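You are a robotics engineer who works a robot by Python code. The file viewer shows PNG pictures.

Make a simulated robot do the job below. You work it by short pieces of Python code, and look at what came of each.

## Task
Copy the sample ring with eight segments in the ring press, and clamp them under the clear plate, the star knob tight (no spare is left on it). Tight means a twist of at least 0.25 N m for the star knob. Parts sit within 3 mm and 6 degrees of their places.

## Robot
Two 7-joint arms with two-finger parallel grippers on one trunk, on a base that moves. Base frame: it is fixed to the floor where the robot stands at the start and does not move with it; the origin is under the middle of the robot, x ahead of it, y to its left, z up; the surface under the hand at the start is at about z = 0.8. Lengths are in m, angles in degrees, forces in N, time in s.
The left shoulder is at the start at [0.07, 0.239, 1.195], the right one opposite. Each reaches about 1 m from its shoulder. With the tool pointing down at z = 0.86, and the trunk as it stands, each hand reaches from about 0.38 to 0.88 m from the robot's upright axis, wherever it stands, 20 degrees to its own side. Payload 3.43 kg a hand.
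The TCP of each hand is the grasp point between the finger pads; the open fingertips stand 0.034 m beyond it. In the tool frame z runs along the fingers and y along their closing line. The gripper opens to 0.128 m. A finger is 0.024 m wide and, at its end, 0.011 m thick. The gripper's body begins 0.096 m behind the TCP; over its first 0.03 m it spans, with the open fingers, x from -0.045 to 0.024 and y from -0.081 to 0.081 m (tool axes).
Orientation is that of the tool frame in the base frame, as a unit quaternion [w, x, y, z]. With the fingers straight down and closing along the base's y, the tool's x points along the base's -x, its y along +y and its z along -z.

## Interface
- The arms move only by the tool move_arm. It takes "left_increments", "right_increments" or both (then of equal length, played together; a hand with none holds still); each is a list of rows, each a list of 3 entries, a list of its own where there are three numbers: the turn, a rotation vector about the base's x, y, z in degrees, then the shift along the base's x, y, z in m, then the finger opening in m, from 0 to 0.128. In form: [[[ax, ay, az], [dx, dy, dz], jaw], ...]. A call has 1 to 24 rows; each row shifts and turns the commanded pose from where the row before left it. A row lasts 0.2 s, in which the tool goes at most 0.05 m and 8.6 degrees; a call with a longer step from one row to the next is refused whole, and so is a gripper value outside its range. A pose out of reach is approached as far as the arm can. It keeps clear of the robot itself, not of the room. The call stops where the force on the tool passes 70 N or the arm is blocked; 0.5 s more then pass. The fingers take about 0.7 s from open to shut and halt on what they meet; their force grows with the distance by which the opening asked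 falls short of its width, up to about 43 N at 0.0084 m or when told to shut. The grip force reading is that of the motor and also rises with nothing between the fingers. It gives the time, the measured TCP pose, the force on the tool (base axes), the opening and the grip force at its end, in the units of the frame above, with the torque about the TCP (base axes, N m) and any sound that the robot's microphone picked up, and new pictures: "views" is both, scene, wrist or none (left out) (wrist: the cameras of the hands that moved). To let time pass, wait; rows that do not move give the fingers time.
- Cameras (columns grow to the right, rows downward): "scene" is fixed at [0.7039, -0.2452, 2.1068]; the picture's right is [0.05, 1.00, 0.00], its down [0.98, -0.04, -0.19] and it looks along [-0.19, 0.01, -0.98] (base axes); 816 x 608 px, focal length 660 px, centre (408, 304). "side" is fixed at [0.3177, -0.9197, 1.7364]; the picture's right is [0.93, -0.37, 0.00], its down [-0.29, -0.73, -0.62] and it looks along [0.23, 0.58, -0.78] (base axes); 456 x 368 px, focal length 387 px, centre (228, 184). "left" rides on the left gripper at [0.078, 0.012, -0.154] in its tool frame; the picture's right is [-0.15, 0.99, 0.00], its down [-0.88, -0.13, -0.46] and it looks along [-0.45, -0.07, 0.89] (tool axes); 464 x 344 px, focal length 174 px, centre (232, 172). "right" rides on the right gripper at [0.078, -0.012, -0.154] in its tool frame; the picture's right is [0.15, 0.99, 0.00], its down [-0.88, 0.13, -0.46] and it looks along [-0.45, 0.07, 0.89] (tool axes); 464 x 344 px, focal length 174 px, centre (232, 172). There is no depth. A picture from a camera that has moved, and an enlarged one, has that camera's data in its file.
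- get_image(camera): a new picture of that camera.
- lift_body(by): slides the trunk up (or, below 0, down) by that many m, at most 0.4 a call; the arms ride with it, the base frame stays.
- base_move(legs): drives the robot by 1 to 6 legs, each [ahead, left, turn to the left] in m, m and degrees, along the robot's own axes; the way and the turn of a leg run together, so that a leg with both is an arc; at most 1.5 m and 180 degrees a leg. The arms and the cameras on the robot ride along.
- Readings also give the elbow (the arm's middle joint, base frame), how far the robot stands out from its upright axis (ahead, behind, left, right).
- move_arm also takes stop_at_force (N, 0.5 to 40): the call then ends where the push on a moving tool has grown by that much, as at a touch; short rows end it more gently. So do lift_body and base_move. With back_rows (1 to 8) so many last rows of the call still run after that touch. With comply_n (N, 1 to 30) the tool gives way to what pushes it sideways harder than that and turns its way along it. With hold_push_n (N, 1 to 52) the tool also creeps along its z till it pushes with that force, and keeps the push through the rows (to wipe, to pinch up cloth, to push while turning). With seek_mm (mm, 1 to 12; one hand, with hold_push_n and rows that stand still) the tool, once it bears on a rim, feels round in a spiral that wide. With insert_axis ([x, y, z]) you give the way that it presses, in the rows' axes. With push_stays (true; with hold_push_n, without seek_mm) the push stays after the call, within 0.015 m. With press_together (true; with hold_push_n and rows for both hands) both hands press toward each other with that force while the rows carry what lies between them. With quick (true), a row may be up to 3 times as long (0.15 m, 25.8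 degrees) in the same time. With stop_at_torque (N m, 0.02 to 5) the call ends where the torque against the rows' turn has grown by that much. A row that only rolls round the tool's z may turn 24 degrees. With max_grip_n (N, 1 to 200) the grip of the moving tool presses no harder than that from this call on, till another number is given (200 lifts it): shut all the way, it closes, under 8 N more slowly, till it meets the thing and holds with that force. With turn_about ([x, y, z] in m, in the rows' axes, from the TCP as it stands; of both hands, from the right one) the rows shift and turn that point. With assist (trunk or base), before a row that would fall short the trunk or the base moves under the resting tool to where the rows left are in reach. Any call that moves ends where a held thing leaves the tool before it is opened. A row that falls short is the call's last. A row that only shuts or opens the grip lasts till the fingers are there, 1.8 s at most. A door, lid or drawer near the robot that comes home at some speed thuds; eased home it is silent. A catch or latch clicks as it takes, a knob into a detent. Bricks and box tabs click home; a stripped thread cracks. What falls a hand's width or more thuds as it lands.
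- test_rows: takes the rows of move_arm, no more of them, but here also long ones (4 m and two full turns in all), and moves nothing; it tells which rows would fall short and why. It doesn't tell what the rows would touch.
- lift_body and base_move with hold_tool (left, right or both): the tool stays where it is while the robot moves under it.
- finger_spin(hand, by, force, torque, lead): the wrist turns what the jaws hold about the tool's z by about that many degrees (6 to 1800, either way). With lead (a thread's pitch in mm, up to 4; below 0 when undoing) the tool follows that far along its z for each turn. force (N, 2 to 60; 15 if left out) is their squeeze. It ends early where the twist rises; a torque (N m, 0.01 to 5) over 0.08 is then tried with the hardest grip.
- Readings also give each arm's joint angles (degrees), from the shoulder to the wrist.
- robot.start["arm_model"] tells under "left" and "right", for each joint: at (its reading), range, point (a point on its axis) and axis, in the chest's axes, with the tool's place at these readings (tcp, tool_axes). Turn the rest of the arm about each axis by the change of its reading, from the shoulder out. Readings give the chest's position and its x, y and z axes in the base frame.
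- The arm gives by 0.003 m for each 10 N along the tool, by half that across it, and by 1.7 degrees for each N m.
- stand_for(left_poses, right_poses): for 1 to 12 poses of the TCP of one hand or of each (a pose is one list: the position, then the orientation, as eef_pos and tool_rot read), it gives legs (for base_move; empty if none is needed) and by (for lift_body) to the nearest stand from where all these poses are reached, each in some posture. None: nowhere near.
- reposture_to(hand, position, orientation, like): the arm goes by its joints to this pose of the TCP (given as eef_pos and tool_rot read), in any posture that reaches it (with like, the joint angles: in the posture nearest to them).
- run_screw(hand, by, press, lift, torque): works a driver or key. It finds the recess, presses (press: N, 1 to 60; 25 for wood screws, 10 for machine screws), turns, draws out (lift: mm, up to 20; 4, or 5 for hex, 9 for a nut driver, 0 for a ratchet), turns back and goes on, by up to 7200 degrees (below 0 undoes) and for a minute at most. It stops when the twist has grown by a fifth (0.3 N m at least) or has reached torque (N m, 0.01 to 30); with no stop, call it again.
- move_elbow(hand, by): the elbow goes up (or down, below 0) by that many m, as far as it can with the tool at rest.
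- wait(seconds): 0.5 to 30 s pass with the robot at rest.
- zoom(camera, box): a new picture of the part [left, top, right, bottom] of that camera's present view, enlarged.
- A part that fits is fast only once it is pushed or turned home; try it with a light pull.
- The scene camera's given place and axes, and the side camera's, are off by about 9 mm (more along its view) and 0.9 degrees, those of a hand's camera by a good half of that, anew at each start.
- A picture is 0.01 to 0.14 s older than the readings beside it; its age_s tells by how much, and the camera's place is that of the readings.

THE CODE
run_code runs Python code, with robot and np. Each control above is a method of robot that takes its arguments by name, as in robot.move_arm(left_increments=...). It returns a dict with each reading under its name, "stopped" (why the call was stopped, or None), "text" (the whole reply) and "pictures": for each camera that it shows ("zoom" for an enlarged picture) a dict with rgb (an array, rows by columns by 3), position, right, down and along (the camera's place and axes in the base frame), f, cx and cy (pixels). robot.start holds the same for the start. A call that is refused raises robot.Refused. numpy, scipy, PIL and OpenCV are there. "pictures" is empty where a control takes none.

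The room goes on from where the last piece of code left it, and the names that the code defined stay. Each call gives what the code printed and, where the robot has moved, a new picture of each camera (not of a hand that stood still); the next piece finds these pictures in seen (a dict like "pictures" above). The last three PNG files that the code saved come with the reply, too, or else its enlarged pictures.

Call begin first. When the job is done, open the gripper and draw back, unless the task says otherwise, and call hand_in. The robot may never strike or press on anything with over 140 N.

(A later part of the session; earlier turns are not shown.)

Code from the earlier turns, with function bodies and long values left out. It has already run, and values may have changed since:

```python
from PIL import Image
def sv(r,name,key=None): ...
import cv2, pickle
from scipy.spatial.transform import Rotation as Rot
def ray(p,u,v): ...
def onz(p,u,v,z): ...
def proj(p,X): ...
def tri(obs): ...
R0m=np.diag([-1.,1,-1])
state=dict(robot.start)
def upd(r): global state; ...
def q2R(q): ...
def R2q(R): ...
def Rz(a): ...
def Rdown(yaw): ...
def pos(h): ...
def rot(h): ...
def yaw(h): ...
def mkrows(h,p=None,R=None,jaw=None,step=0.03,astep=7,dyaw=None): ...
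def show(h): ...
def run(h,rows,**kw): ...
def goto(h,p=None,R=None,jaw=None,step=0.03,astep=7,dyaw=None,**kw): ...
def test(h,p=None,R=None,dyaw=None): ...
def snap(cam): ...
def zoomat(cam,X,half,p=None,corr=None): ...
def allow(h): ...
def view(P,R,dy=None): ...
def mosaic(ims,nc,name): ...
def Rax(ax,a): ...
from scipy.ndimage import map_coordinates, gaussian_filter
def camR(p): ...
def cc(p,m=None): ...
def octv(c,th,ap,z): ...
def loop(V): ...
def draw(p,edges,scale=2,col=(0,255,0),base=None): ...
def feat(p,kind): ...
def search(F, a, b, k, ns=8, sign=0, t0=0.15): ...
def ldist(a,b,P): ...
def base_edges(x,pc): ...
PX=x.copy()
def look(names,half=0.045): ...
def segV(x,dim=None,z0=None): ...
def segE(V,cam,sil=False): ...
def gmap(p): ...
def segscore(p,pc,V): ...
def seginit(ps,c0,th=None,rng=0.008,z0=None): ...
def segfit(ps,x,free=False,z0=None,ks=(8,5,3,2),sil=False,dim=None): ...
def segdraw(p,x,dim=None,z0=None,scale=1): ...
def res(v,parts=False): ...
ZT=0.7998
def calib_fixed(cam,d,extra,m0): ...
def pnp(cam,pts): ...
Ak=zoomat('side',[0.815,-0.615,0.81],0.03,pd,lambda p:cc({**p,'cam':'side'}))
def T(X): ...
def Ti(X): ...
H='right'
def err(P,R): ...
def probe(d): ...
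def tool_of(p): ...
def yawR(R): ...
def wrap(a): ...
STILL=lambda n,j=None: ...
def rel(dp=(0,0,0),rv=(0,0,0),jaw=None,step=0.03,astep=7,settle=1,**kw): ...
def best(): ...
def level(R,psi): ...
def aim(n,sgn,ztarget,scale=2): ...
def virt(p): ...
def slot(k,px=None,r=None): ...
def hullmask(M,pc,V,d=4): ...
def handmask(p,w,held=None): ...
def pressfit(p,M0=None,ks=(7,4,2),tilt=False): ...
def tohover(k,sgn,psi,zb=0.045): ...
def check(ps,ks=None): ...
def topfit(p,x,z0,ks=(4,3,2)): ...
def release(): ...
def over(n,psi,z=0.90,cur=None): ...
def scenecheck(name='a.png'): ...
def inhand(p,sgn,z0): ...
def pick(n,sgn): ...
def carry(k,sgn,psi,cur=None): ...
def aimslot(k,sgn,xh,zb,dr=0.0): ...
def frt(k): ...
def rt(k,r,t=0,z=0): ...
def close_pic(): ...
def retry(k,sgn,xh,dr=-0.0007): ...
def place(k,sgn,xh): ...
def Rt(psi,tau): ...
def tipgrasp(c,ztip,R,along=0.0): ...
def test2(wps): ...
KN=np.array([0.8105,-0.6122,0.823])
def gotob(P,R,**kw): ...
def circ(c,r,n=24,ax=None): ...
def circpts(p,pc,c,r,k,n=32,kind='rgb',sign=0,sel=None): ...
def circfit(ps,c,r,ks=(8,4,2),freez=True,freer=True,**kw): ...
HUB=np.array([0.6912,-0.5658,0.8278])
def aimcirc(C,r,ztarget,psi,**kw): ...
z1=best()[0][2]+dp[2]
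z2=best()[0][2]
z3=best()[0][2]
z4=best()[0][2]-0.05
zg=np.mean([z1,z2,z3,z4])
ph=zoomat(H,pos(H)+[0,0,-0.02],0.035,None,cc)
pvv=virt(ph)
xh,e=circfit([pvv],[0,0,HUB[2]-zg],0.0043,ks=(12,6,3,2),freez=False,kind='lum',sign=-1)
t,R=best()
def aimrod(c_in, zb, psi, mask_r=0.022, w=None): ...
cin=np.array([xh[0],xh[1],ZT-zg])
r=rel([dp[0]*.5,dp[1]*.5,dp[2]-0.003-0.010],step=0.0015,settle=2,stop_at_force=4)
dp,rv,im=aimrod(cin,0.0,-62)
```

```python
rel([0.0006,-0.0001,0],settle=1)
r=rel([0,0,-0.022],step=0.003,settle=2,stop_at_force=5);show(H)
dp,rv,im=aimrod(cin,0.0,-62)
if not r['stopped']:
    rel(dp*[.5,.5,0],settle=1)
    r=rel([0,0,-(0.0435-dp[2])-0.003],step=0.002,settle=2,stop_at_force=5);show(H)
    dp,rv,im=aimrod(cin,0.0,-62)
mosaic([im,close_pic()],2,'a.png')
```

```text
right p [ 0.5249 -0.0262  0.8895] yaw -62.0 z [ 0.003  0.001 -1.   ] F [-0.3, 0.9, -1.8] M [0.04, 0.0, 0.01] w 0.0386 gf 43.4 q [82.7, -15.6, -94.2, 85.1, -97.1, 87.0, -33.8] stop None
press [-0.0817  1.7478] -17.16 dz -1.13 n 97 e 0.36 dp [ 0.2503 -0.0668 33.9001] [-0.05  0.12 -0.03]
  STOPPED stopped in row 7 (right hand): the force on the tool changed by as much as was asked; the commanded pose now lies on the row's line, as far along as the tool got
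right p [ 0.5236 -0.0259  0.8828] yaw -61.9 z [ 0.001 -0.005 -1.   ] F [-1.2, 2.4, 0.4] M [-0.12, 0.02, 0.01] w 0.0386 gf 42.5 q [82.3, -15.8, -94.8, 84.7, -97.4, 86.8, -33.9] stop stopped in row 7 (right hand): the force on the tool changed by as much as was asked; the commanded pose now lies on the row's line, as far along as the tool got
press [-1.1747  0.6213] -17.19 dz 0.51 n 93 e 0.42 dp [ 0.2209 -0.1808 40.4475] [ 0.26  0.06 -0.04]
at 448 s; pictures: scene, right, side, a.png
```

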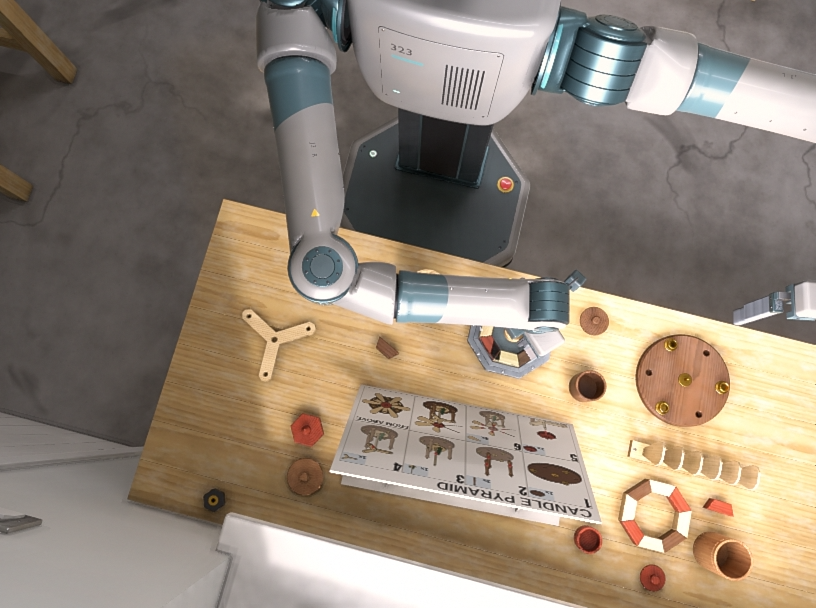

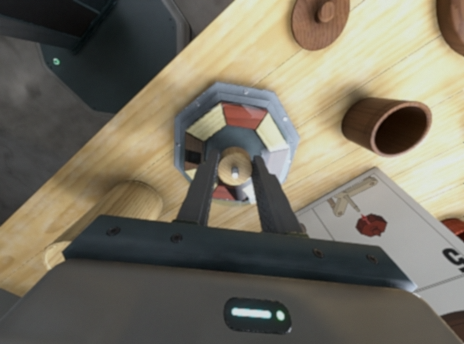

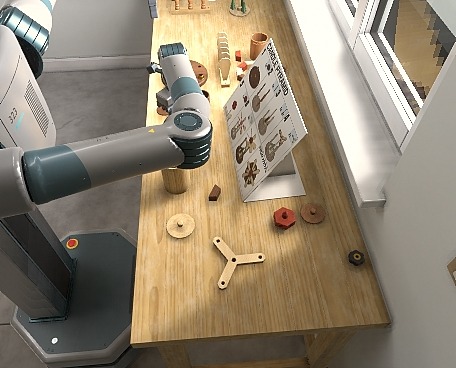

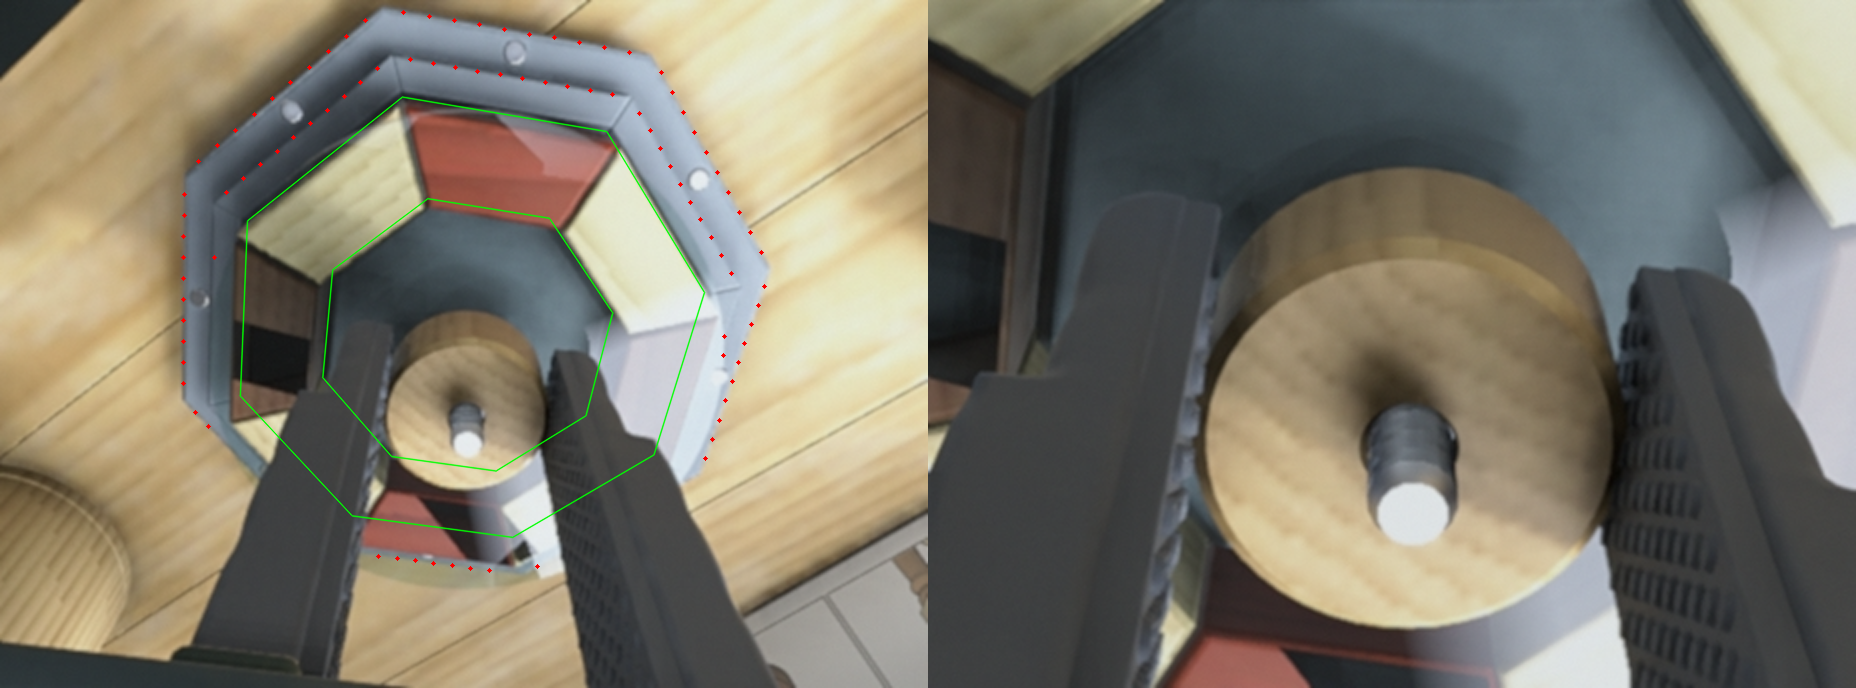

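```python
rel(jaw=0.06,settle=3);rel([0,0,0.07],step=0.015,settle=2)
pa=zoomat(H,[PX[0],PX[1],0.865],0.03,None,cc);pb=zoomat(H,np.r_[PX[:2],0.82],0.095,None,cc)
t,R=best();rel([0,0,1.03-t[2]],settle=0)
gotob(np.r_[Ti([0.58,-0.30,0])[:2],1.03],Rdown(-30),step=0.035,settle=0)
gotob(np.r_[Ti([0.72,-0.345,0])[:2],0.98],Rt(-17.2,15),jaw=0.065,step=0.03,settle=2);show(H)
z=dict(sv(robot.zoom(camera='scene',box=[444,283,580,385]),'x.png'));z['cam']='scene'
zs=dict(sv(robot.zoom(camera='side',box=[146,106,222,167]),'x.png'));zs['cam']='side'
up=lambda p:cv2.resize(p['rgb'],None,fx=2,fy=2,interpolation=cv2.INTER_CUBIC)
E=loop(circ([PX[0],PX[1],0.8622],0.0187,32))+loop(circ([PX[0],PX[1],0.8403],0.066,64))
mosaic([up(pa),up(pb),draw(cc(zs),E),draw(cc(z),E,1)],2,'a.png')
```

```text
right p [ 0.5867 -0.5445  0.9775] yaw -17.1 z [ 0.246 -0.083 -0.966] F [-0.2, -0.6, -0.1] M [0.01, -0.02, -0.01] w 0.0647 gf 0.0 q [84.4, 43.8, -81.0, 106.4, -106.0, 89.1, -118.3] stop None
at 457 s; pictures: scene, right, side, x.png, a.png
```

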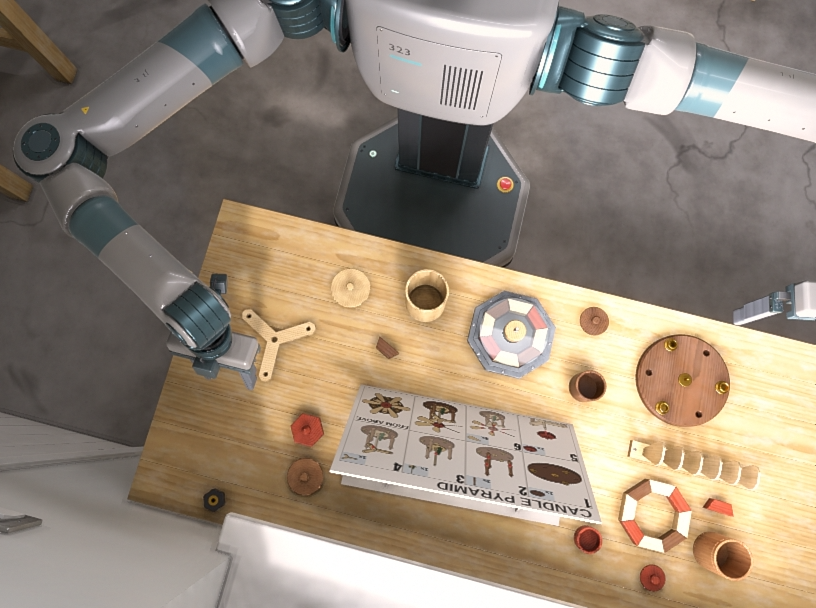

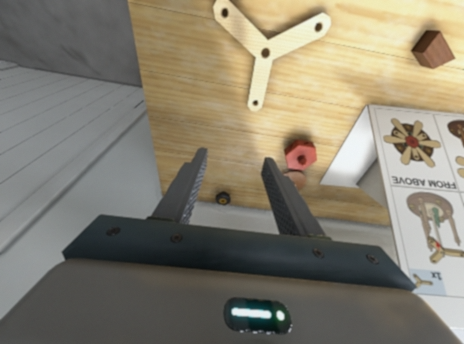

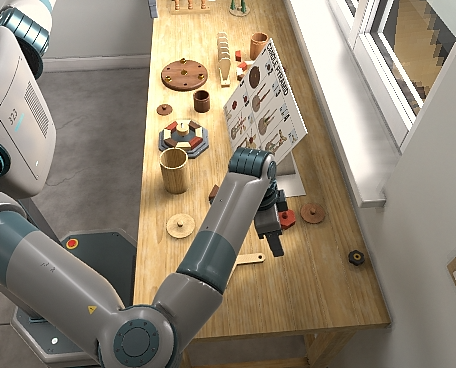

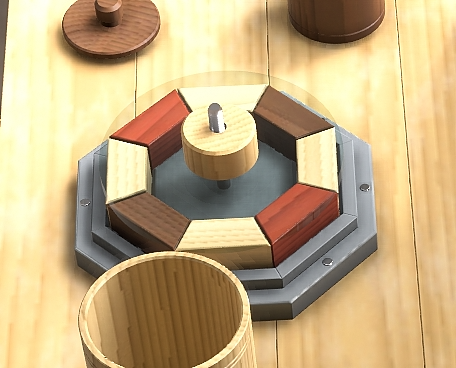

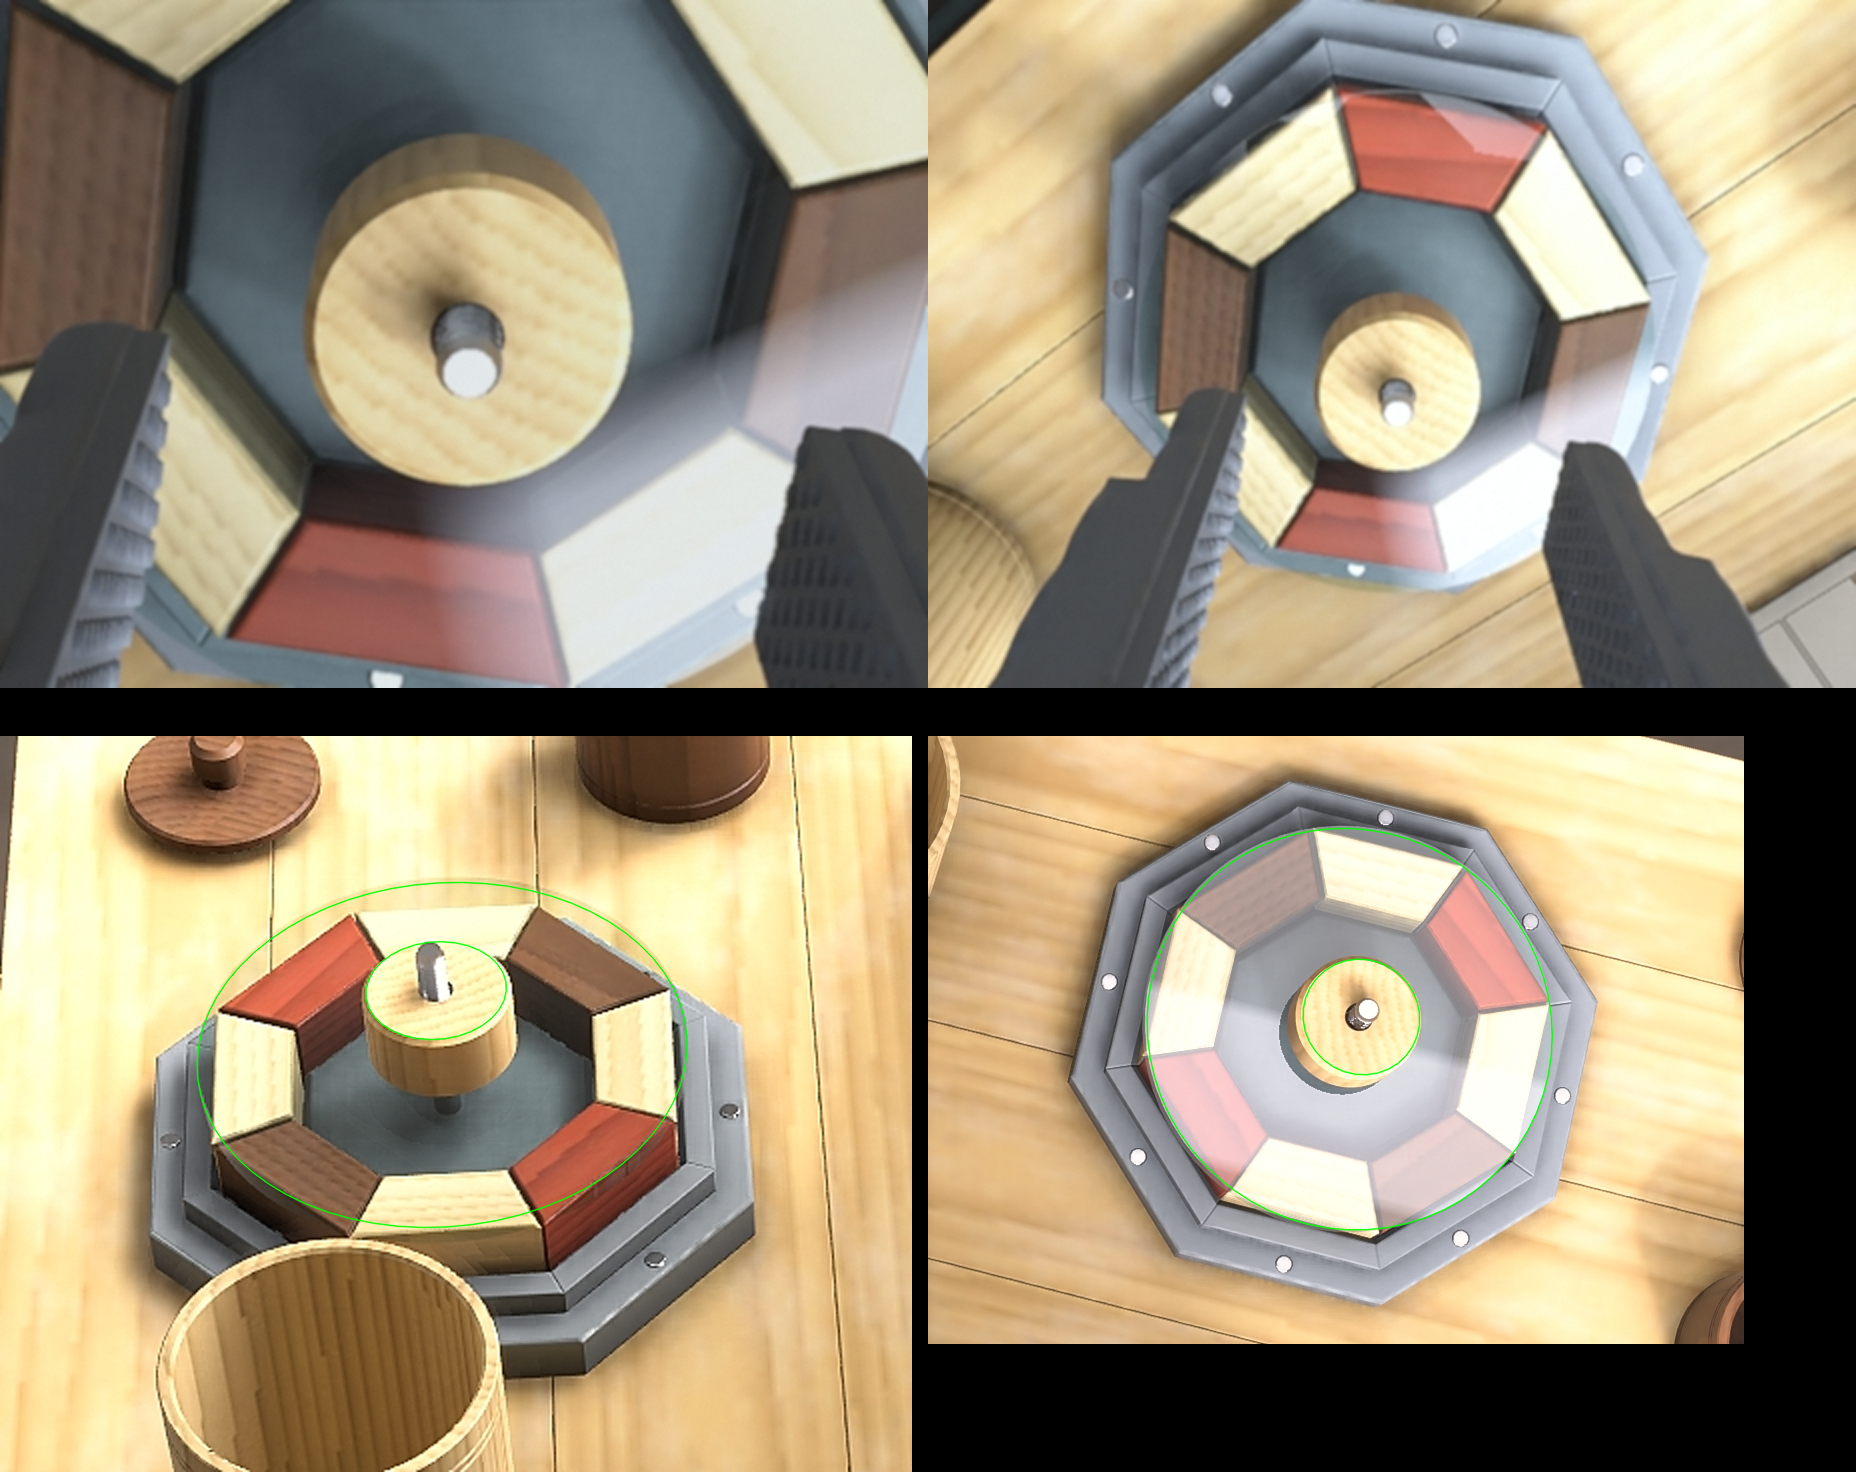

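```python
RG=Rt(-17.2,32);G=tipgrasp(KN,0.811,RG,0.003)
gotob(G-0.09*RG[:,2],RG,step=0.02,settle=3,stop_at_force=8);show(H)
pk=[zoomat(H,[KN[0],KN[1],0.812],0.03,None,cc)]
ps=snap('side');ps['cam']='side'
mosaic([up(pk[0]),up(Ak)],2,'a.png')
print(proj(cc(pk[0]),KN)*2)
```

```text
right p [ 0.7507 -0.5963  0.9187] yaw -17.0 z [ 0.506 -0.152 -0.849] F [1.2, 0.3, 0.7] M [0.02, 0.03, 0.0] w 0.0647 gf 0.0 q [78.6, 34.2, -82.9, 80.4, -123.6, 67.4, -129.0] stop None
[467.1055 410.0617]
at 465 s; pictures: scene, right, side, a.png
```

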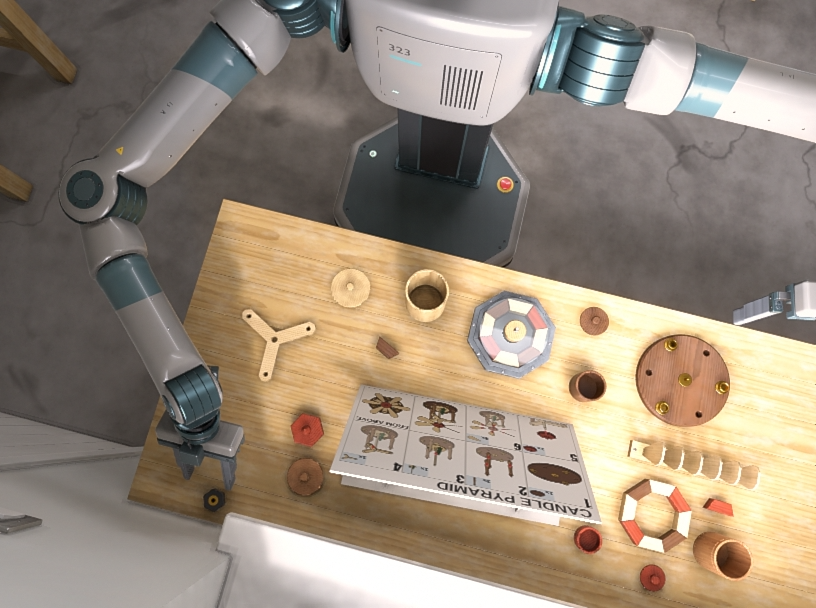

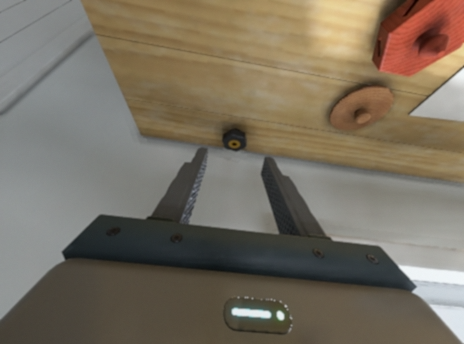

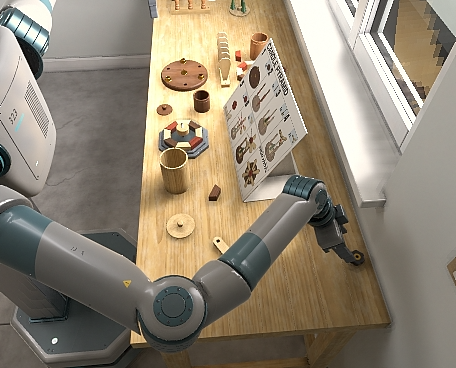

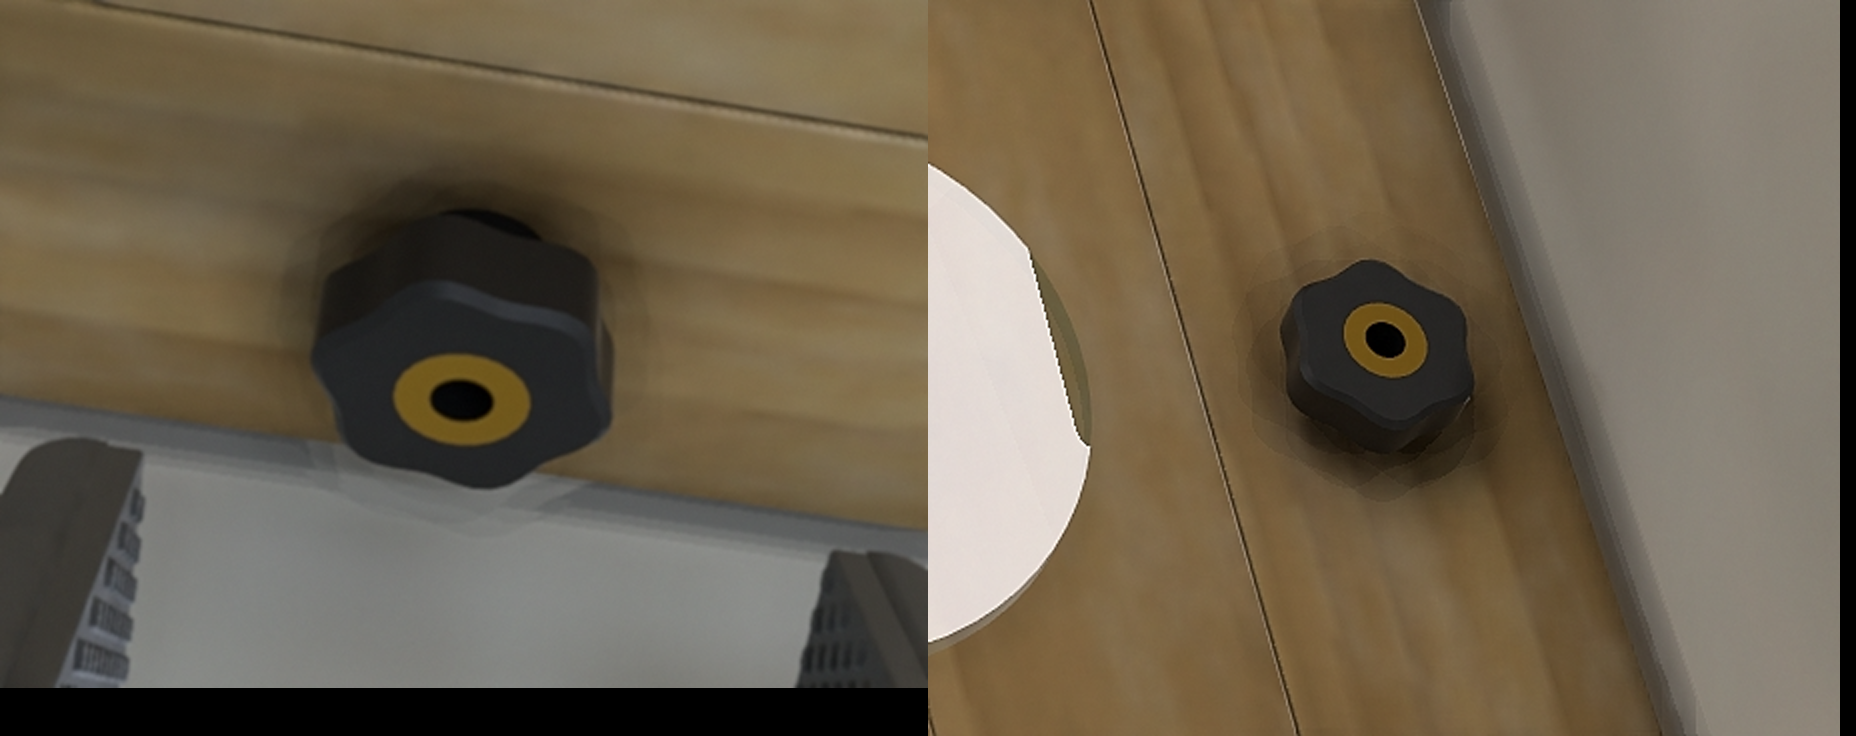

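```python
pc=cc(pk[0]);c0=onz(pc,461.5/2-.25,400/2-.25,0.823)
vk,e=circfit(pk,c0,0.0088,freez=False,ks=(6,3,2));print(vk,e)
for u,v in[(431,282),(590,335),(312,360),(484,488)]:
    d=onz(pc,u/2,v/2,0.822)-vk[:3];print('lobe',np.degrees(np.arctan2(d[1],d[0])),np.linalg.norm(d[:2]))
RG=Rt(-4,32);G=tipgrasp(vk,0.8105,RG,0.0045);print(test2([(G-0.05*RG[:,2],RG),(G,RG)]))
r=gotob(G-0.045*RG[:,2],RG,jaw=0.058,step=0.012,astep=3,settle=2,stop_at_force=5);show(H);assert not r['stopped']
p=zoomat(H,vk[:3],0.03,None,cc);vk2,e=circfit([p],vk[:3],vk[3],freez=False,ks=(14,8,3,2));print(vk2,e)
Image.fromarray(draw(cc(p),loop(circ(vk2[:3],vk2[3])))).save('a.png')
Image.fromarray(up(list(robot.zoom(camera='side',box=[300,170,420,290])['pictures'].values())[0])).save('b.png')
```

```text
[ 0.8084 -0.6127  0.823   0.009 ] 0.03054062567959398
lobe -178.64415301509072 0.02098429936932988
lobe 118.84847005699396 0.0205774979632584
lobe -113.76737815646533 0.02015022803669696
lobe 0.16756392020394678 0.01981181811078158
(2, 'every row is in reach')
right p [ 0.7727 -0.6106  0.877 ] yaw -4.0 z [ 0.531 -0.039 -0.846] F [0.3, 0.7, 0.0] M [0.01, 0.0, 0.0] w 0.0578 gf 0.0 q [75.8, 33.2, -82.9, 70.8, -116.5, 56.4, -150.2] stop None
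[ 0.8089 -0.6129  0.823   0.009 ] 0.03989930045702073
at 468 s; pictures: scene, right, side, a.png, b.png
```

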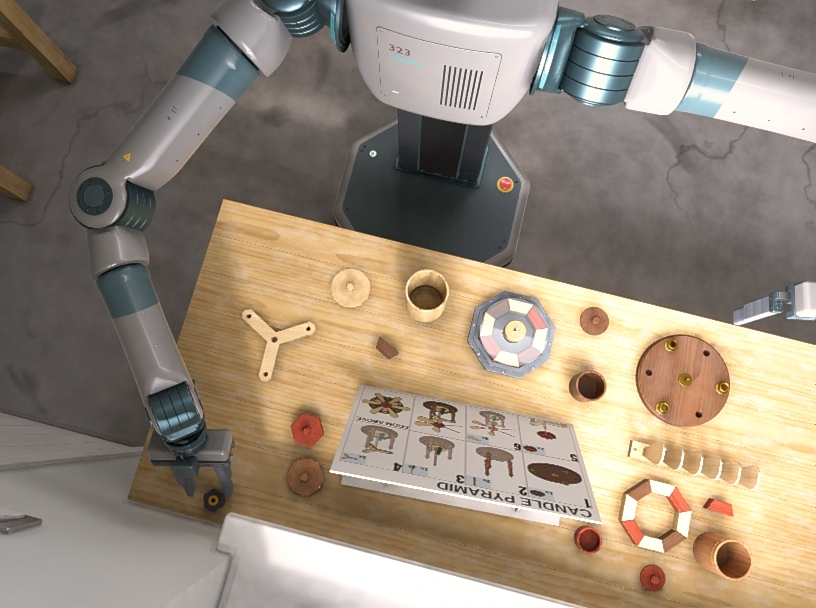

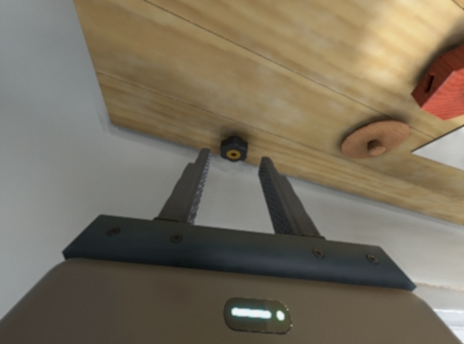

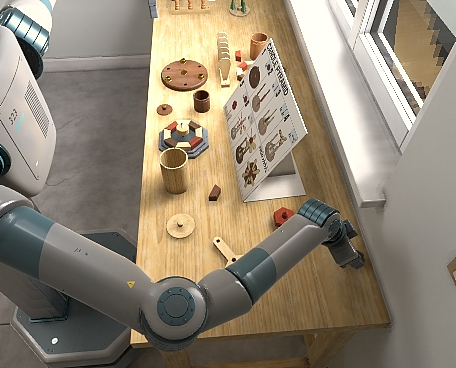

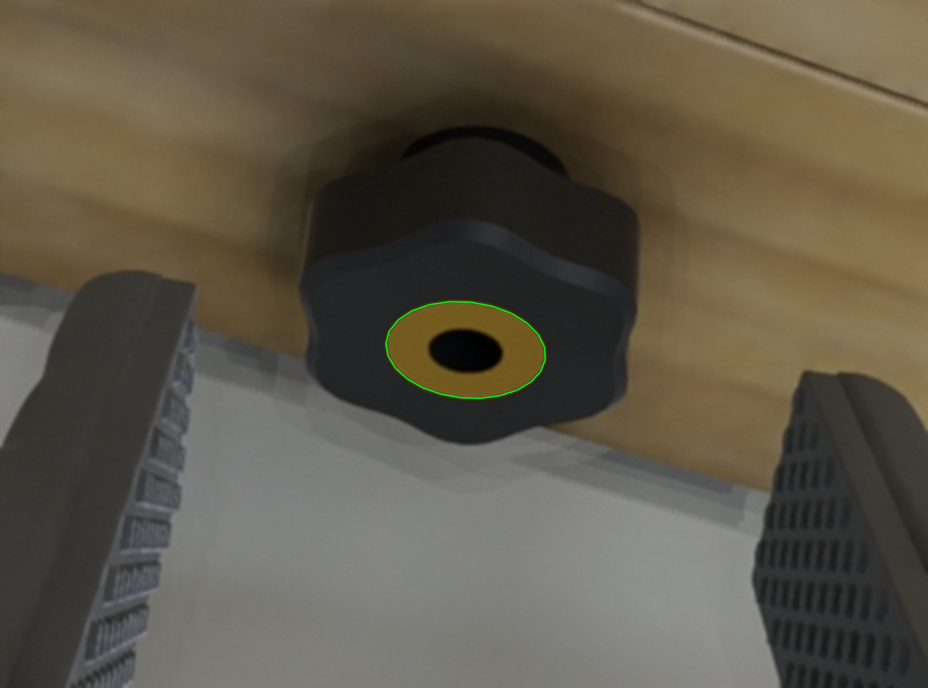

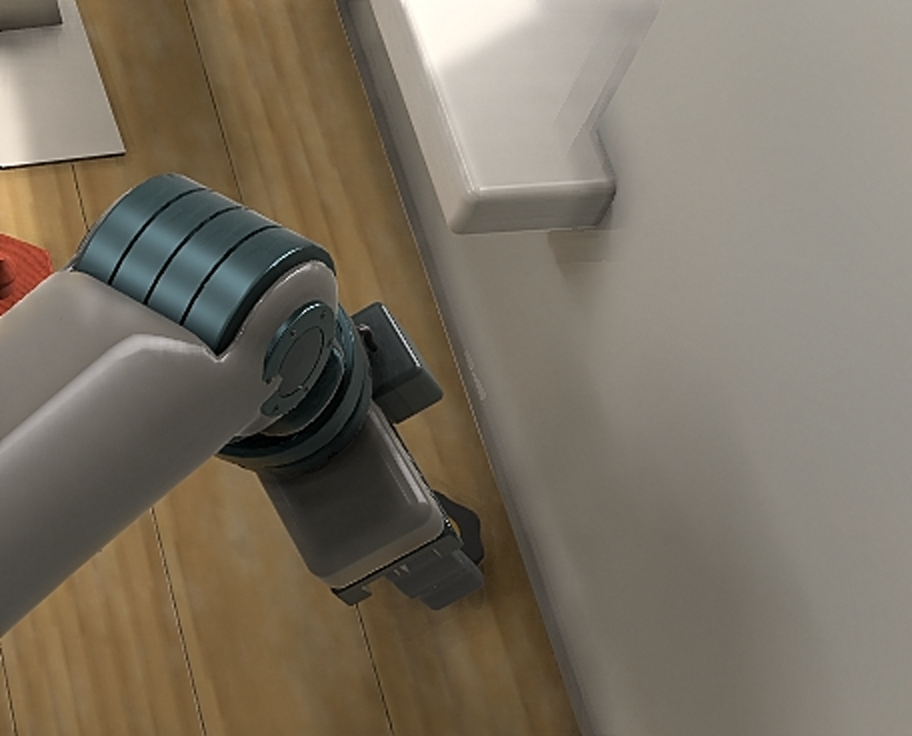

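```python
RG=Rt(-1.5,32);G=tipgrasp(vk2,0.8108,RG,0.0055)
r=gotob(G,RG,step=0.006,settle=2,stop_at_force=4);show(H);assert not r['stopped']
i1=close_pic()
rel(jaw=0.0,settle=3,max_grip_n=20);show(H);tg,Rg=best()
assert 0.03<state[H+'_grip_width']<0.043
rel([0,0,0.008],step=0.004,settle=0);rel([-0.035,0.005,0.035],step=0.01,settle=3);show(H)
mosaic([i1,close_pic()],2,'a.png')
```

```text
right p [ 0.7958 -0.6125  0.84  ] yaw -1.7 z [ 0.527 -0.012 -0.85 ] F [-0.4, -0.6, -0.2] M [-0.03, 0.01, -0.03] w 0.0578 gf 0.1 q [73.6, 28.7, -82.7, 60.1, -112.8, 51.7, -159.5] stop None
right p [ 0.7963 -0.6124  0.8397] yaw -1.7 z [ 0.527 -0.015 -0.85 ] F [-0.7, 0.3, 1.0] M [0.02, -0.01, -0.03] w 0.0389 gf 16.8 q [73.6, 28.6, -82.8, 60.1, -112.9, 51.7, -159.5] stop None
right p [ 0.7619 -0.6071  0.8811] yaw -1.7 z [ 0.527 -0.015 -0.85 ] F [-0.8, -0.3, -0.2] M [0.01, -0.01, 0.02] w 0.0389 gf 17.4 q [76.0, 35.0, -83.0, 73.8, -115.2, 56.7, -151.9] stop None
at 475 s; pictures: scene, right, side, a.png
```

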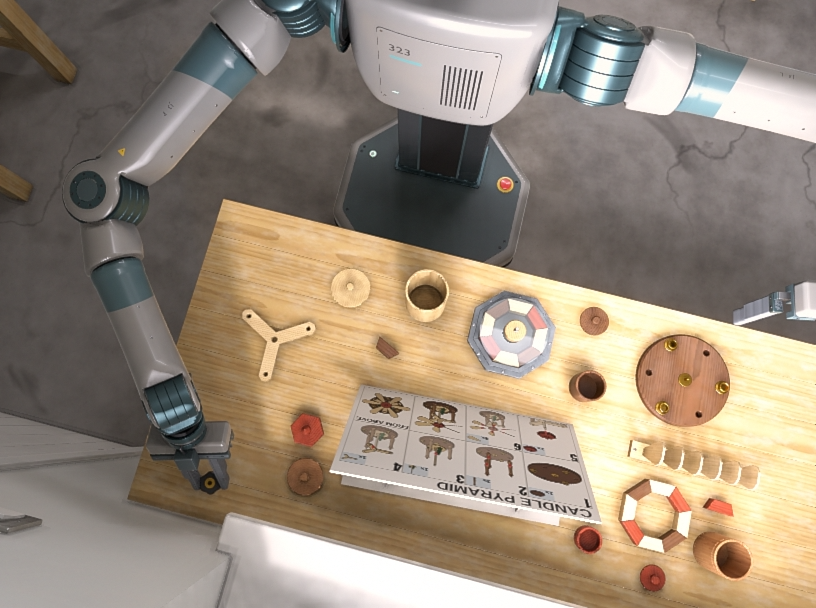

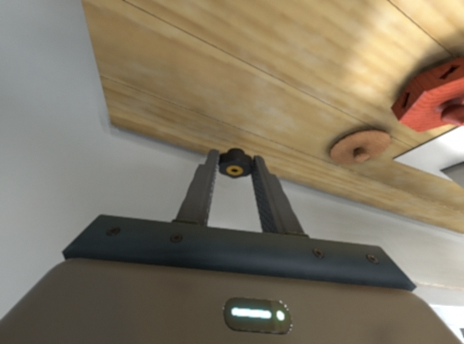

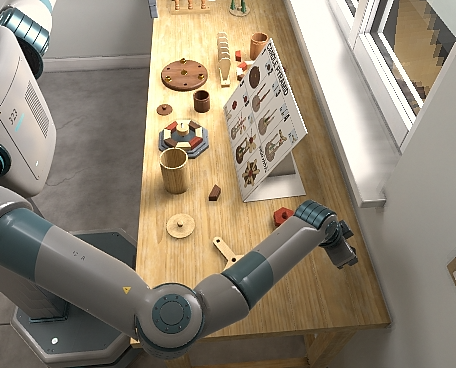

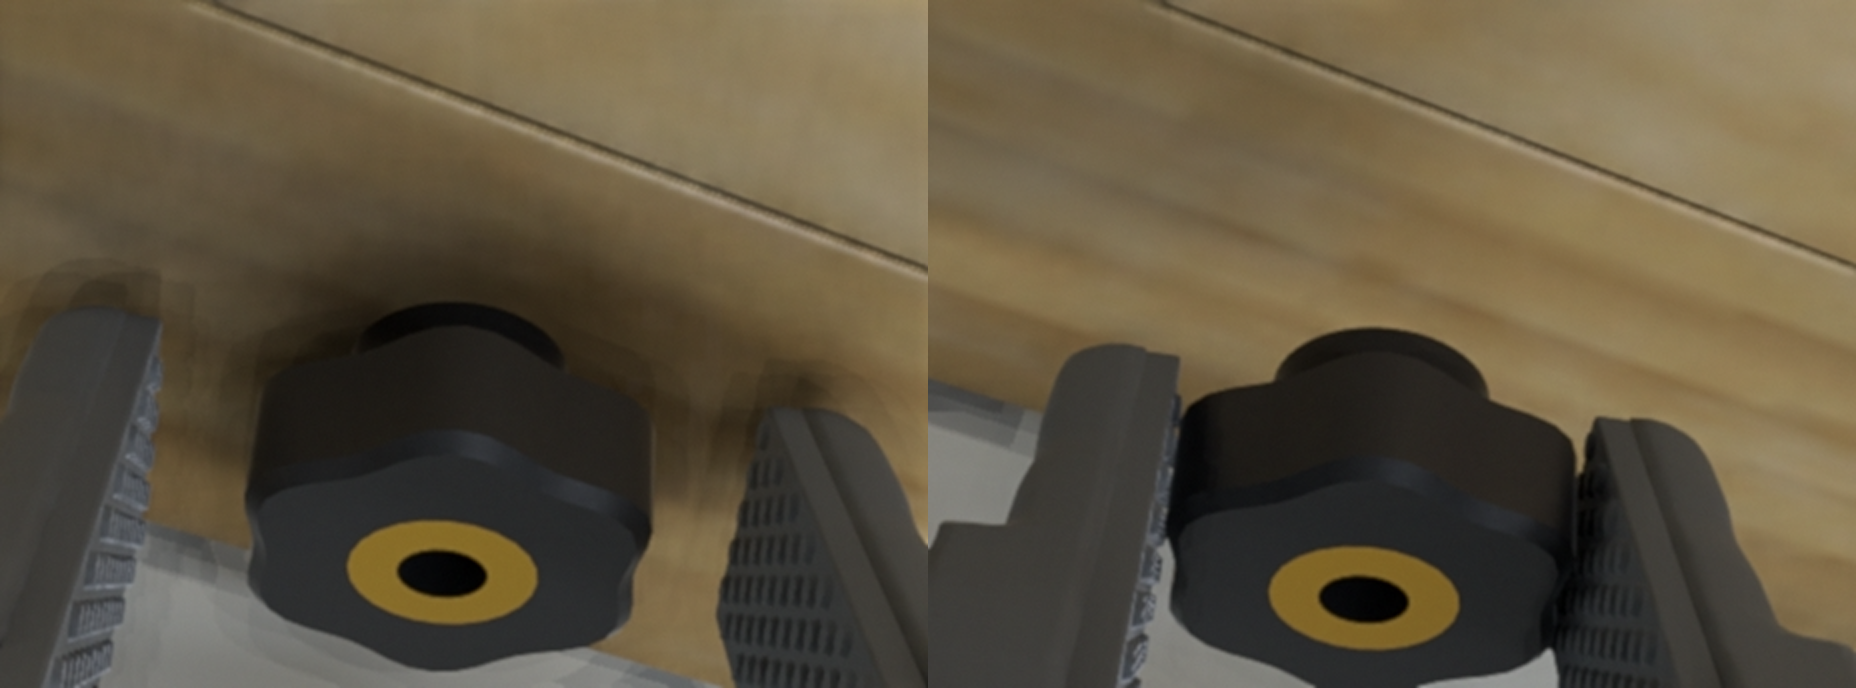

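```python
c=Ti([0.78,-0.37,0]);R2_=Rt(-17,32);G2=tipgrasp(c,0.8108,R2_,0.0055);G2[2]=tg[2]
gotob(G2+[0,0,0.04],R2_,step=0.02,settle=2);show(H)
gotob(G2+[0,0,0.007],R2_,step=0.01,settle=2)
r=rel([0,0,-0.010],step=0.0015,settle=1,stop_at_force=3);show(H)
rel(jaw=0.058,settle=3);rel(-0.05*R2_[:,2],step=0.012,settle=0);rel([0,0,0.04],settle=1)
K2=np.r_[c[:2],0.823]
gotob([c[0],c[1],0.92],Rdown(-17),settle=3);show(H)
pk=[zoomat(H,K2,0.035,None,cc)]
ps=snap('side');ps['cam']='side';ps=zoomat('side',K2,0.03,ps,cc)
mosaic([up(pk[0]),up(ps)],2,'a.png');print(proj(cc(pk[0]),K2)*2)
```

```text
right p [ 0.6205 -0.5827  0.8797] yaw -17.1 z [ 0.509 -0.156 -0.846] F [-0.5, 0.5, -0.2] M [-0.04, -0.04, 0.03] w 0.0389 gf 16.9 q [72.0, 47.4, -83.8, 107.6, -132.9, 71.7, -114.3] stop None
  STOPPED stopped in row 7 (right hand): the force on the tool changed by as much as was asked; the commanded pose now lies on the row's line, as far along as the tool got
right p [ 0.6243 -0.5822  0.8381] yaw -16.7 z [ 0.508 -0.153 -0.848] F [-0.2, 0.5, -0.2] M [0.03, 0.01, 0.01] w 0.0389 gf 17.1 q [68.7, 46.2, -85.0, 104.6, -136.2, 68.3, -114.1] stop stopped in row 7 (right hand): the force on the tool changed by as much as was asked; the commanded pose now lies on the row's line, as far along as the tool got
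right p [ 0.6353 -0.5843  0.9205] yaw -17.0 z [ 0.     0.002 -1.   ] F [0.2, -0.2, 0.2] M [-0.02, -0.01, 0.0] w 0.0579 gf 0.0 q [81.4, 35.3, -81.5, 78.5, -97.5, 91.8, -137.4] stop None
[466.0201 348.1224]
at 486 s; pictures: scene, right, side, a.png
```

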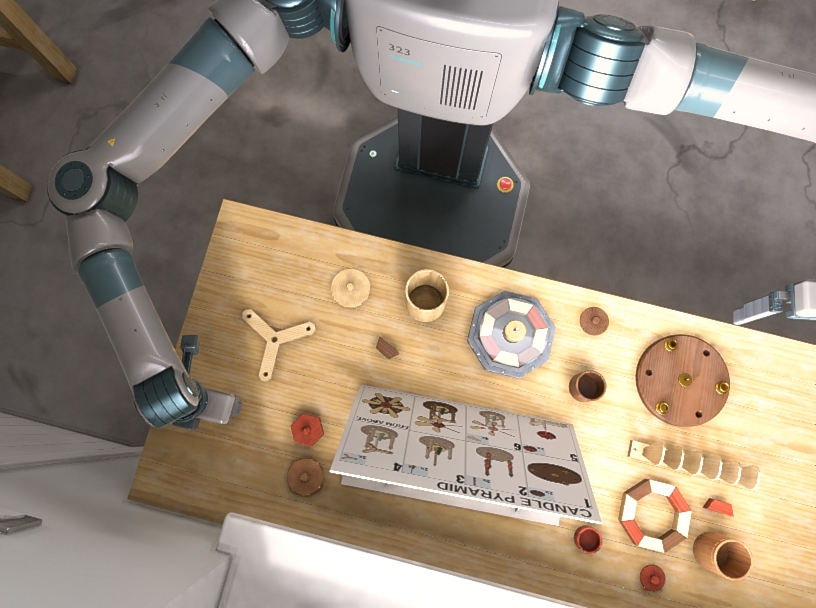

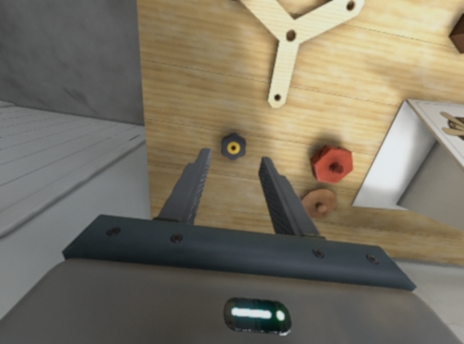

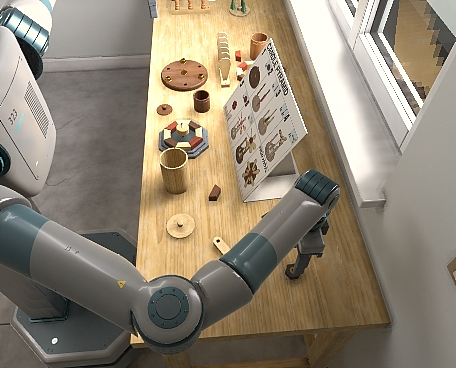

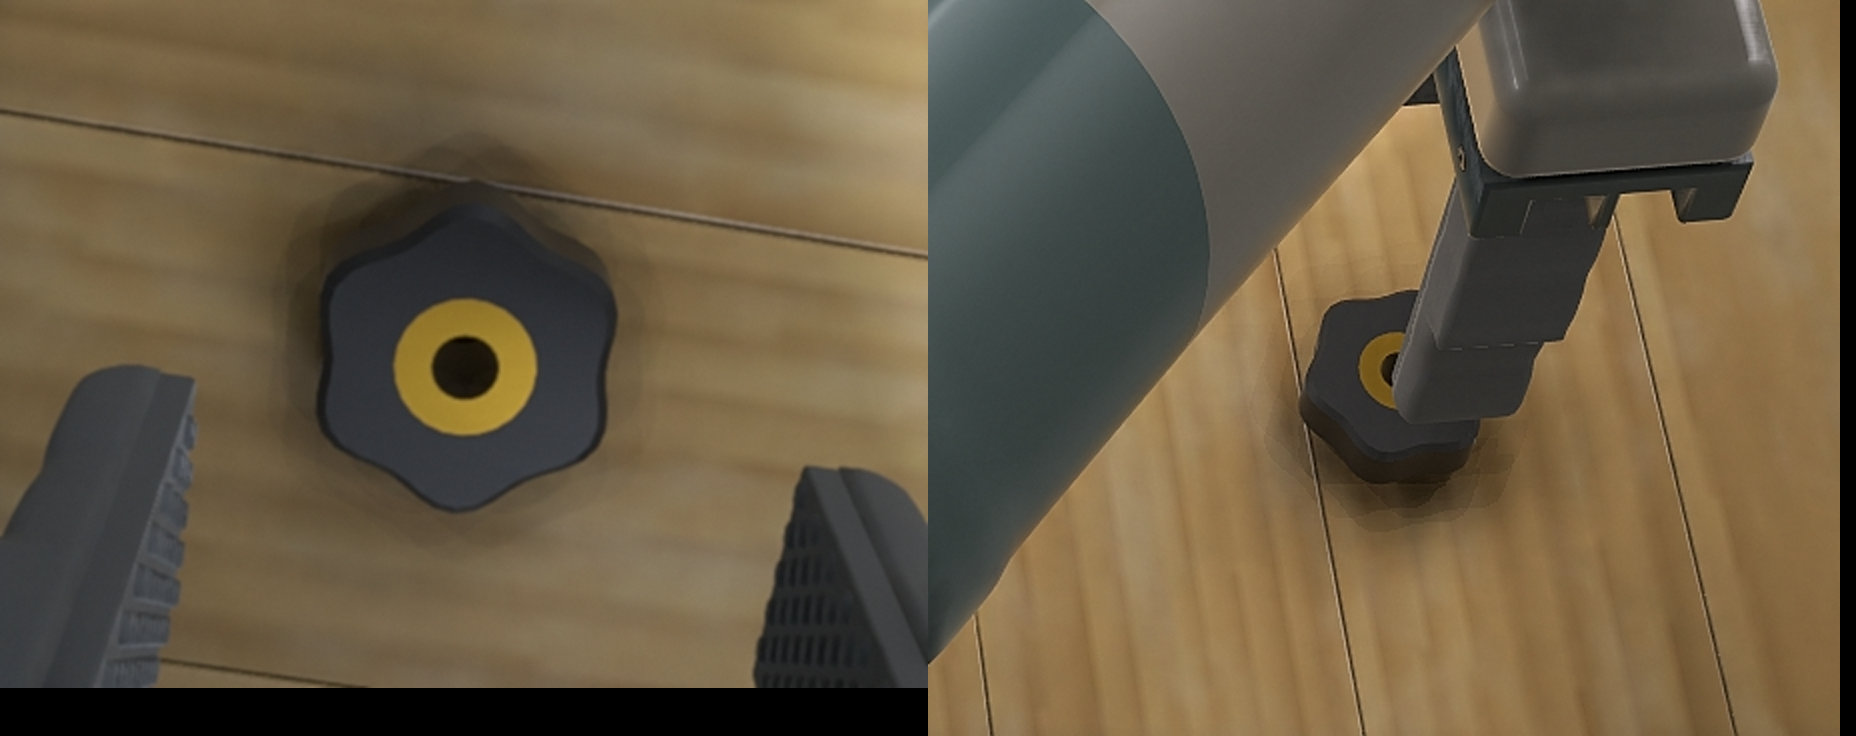

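```python
def ringfit(p,C,ks=(5,3,2),r=0.009,freer=True):
    pc=cc(p);im=p['rgb'].astype(float);g=gaussian_filter(im[...,0]+im[...,1]*0.5-1.5*im[...,2],2)
    u,v=proj(pc,C);rp=r*p['f']/((np.array(C)-pc['position'])@pc['along'])
    gg=gaussian_filter(im.mean(2),1);yy,xx=np.mgrid[:g.shape[0],:g.shape[1]];k=((xx-u)**2+(yy-v)**2<(1.6*rp)**2)&(g>60)
    c0=onz(pc,xx[k].mean(),yy[k].mean(),C[2]);return circfit([p],c0,r,ks=ks,freez=False,freer=freer)
pk=[]
gotob([K2[0]+.002,K2[1],0.885],Rdown(-17),jaw=0.065,settle=3);pk.append(zoomat(H,K2,0.03,None,cc))
for d in(-90,-90,45,90,45):
    rel(rv=[0,0,d],settle=3,astep=8);pk.append(zoomat(H,K2,0.03,None,cc))
A=[];B=[]
for p in pk:
    v_,e=ringfit(p,K2);pc=cc(p);print(round(yawR(p['R'])),v_*1e3,round(e,3));u,w=proj(pc,v_[:3]);B.append((pc,u,w))
X,e=tri(B);print(X,e)
```

```text
-17 [ 638.7362 -585.2724  823.        9.0008] 0.014
-107 [ 640.2607 -584.2974  823.        8.9795] 0.019
163 [ 640.1117 -585.6042  823.        9.0013] 0.015
-152 [ 640.3713 -583.7962  823.        8.948 ] 0.018
-62 [ 638.7741 -584.0034  823.        9.0105] 0.015
-17 [ 638.1432 -585.5634  823.        9.0429] 0.021
[ 0.6395 -0.5852  0.8201] [array([ 0.5, -1.4]), array([-2.8, -0.3]), array([-1.4, -2.2]), array([2.8, 1.8]), array([-0.7,  1.4]), array([2.3, 0.9])]
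at 500 s; pictures: scene, right, side, 855_zoom.png, 858_zoom.png, 861_zoom.png
```

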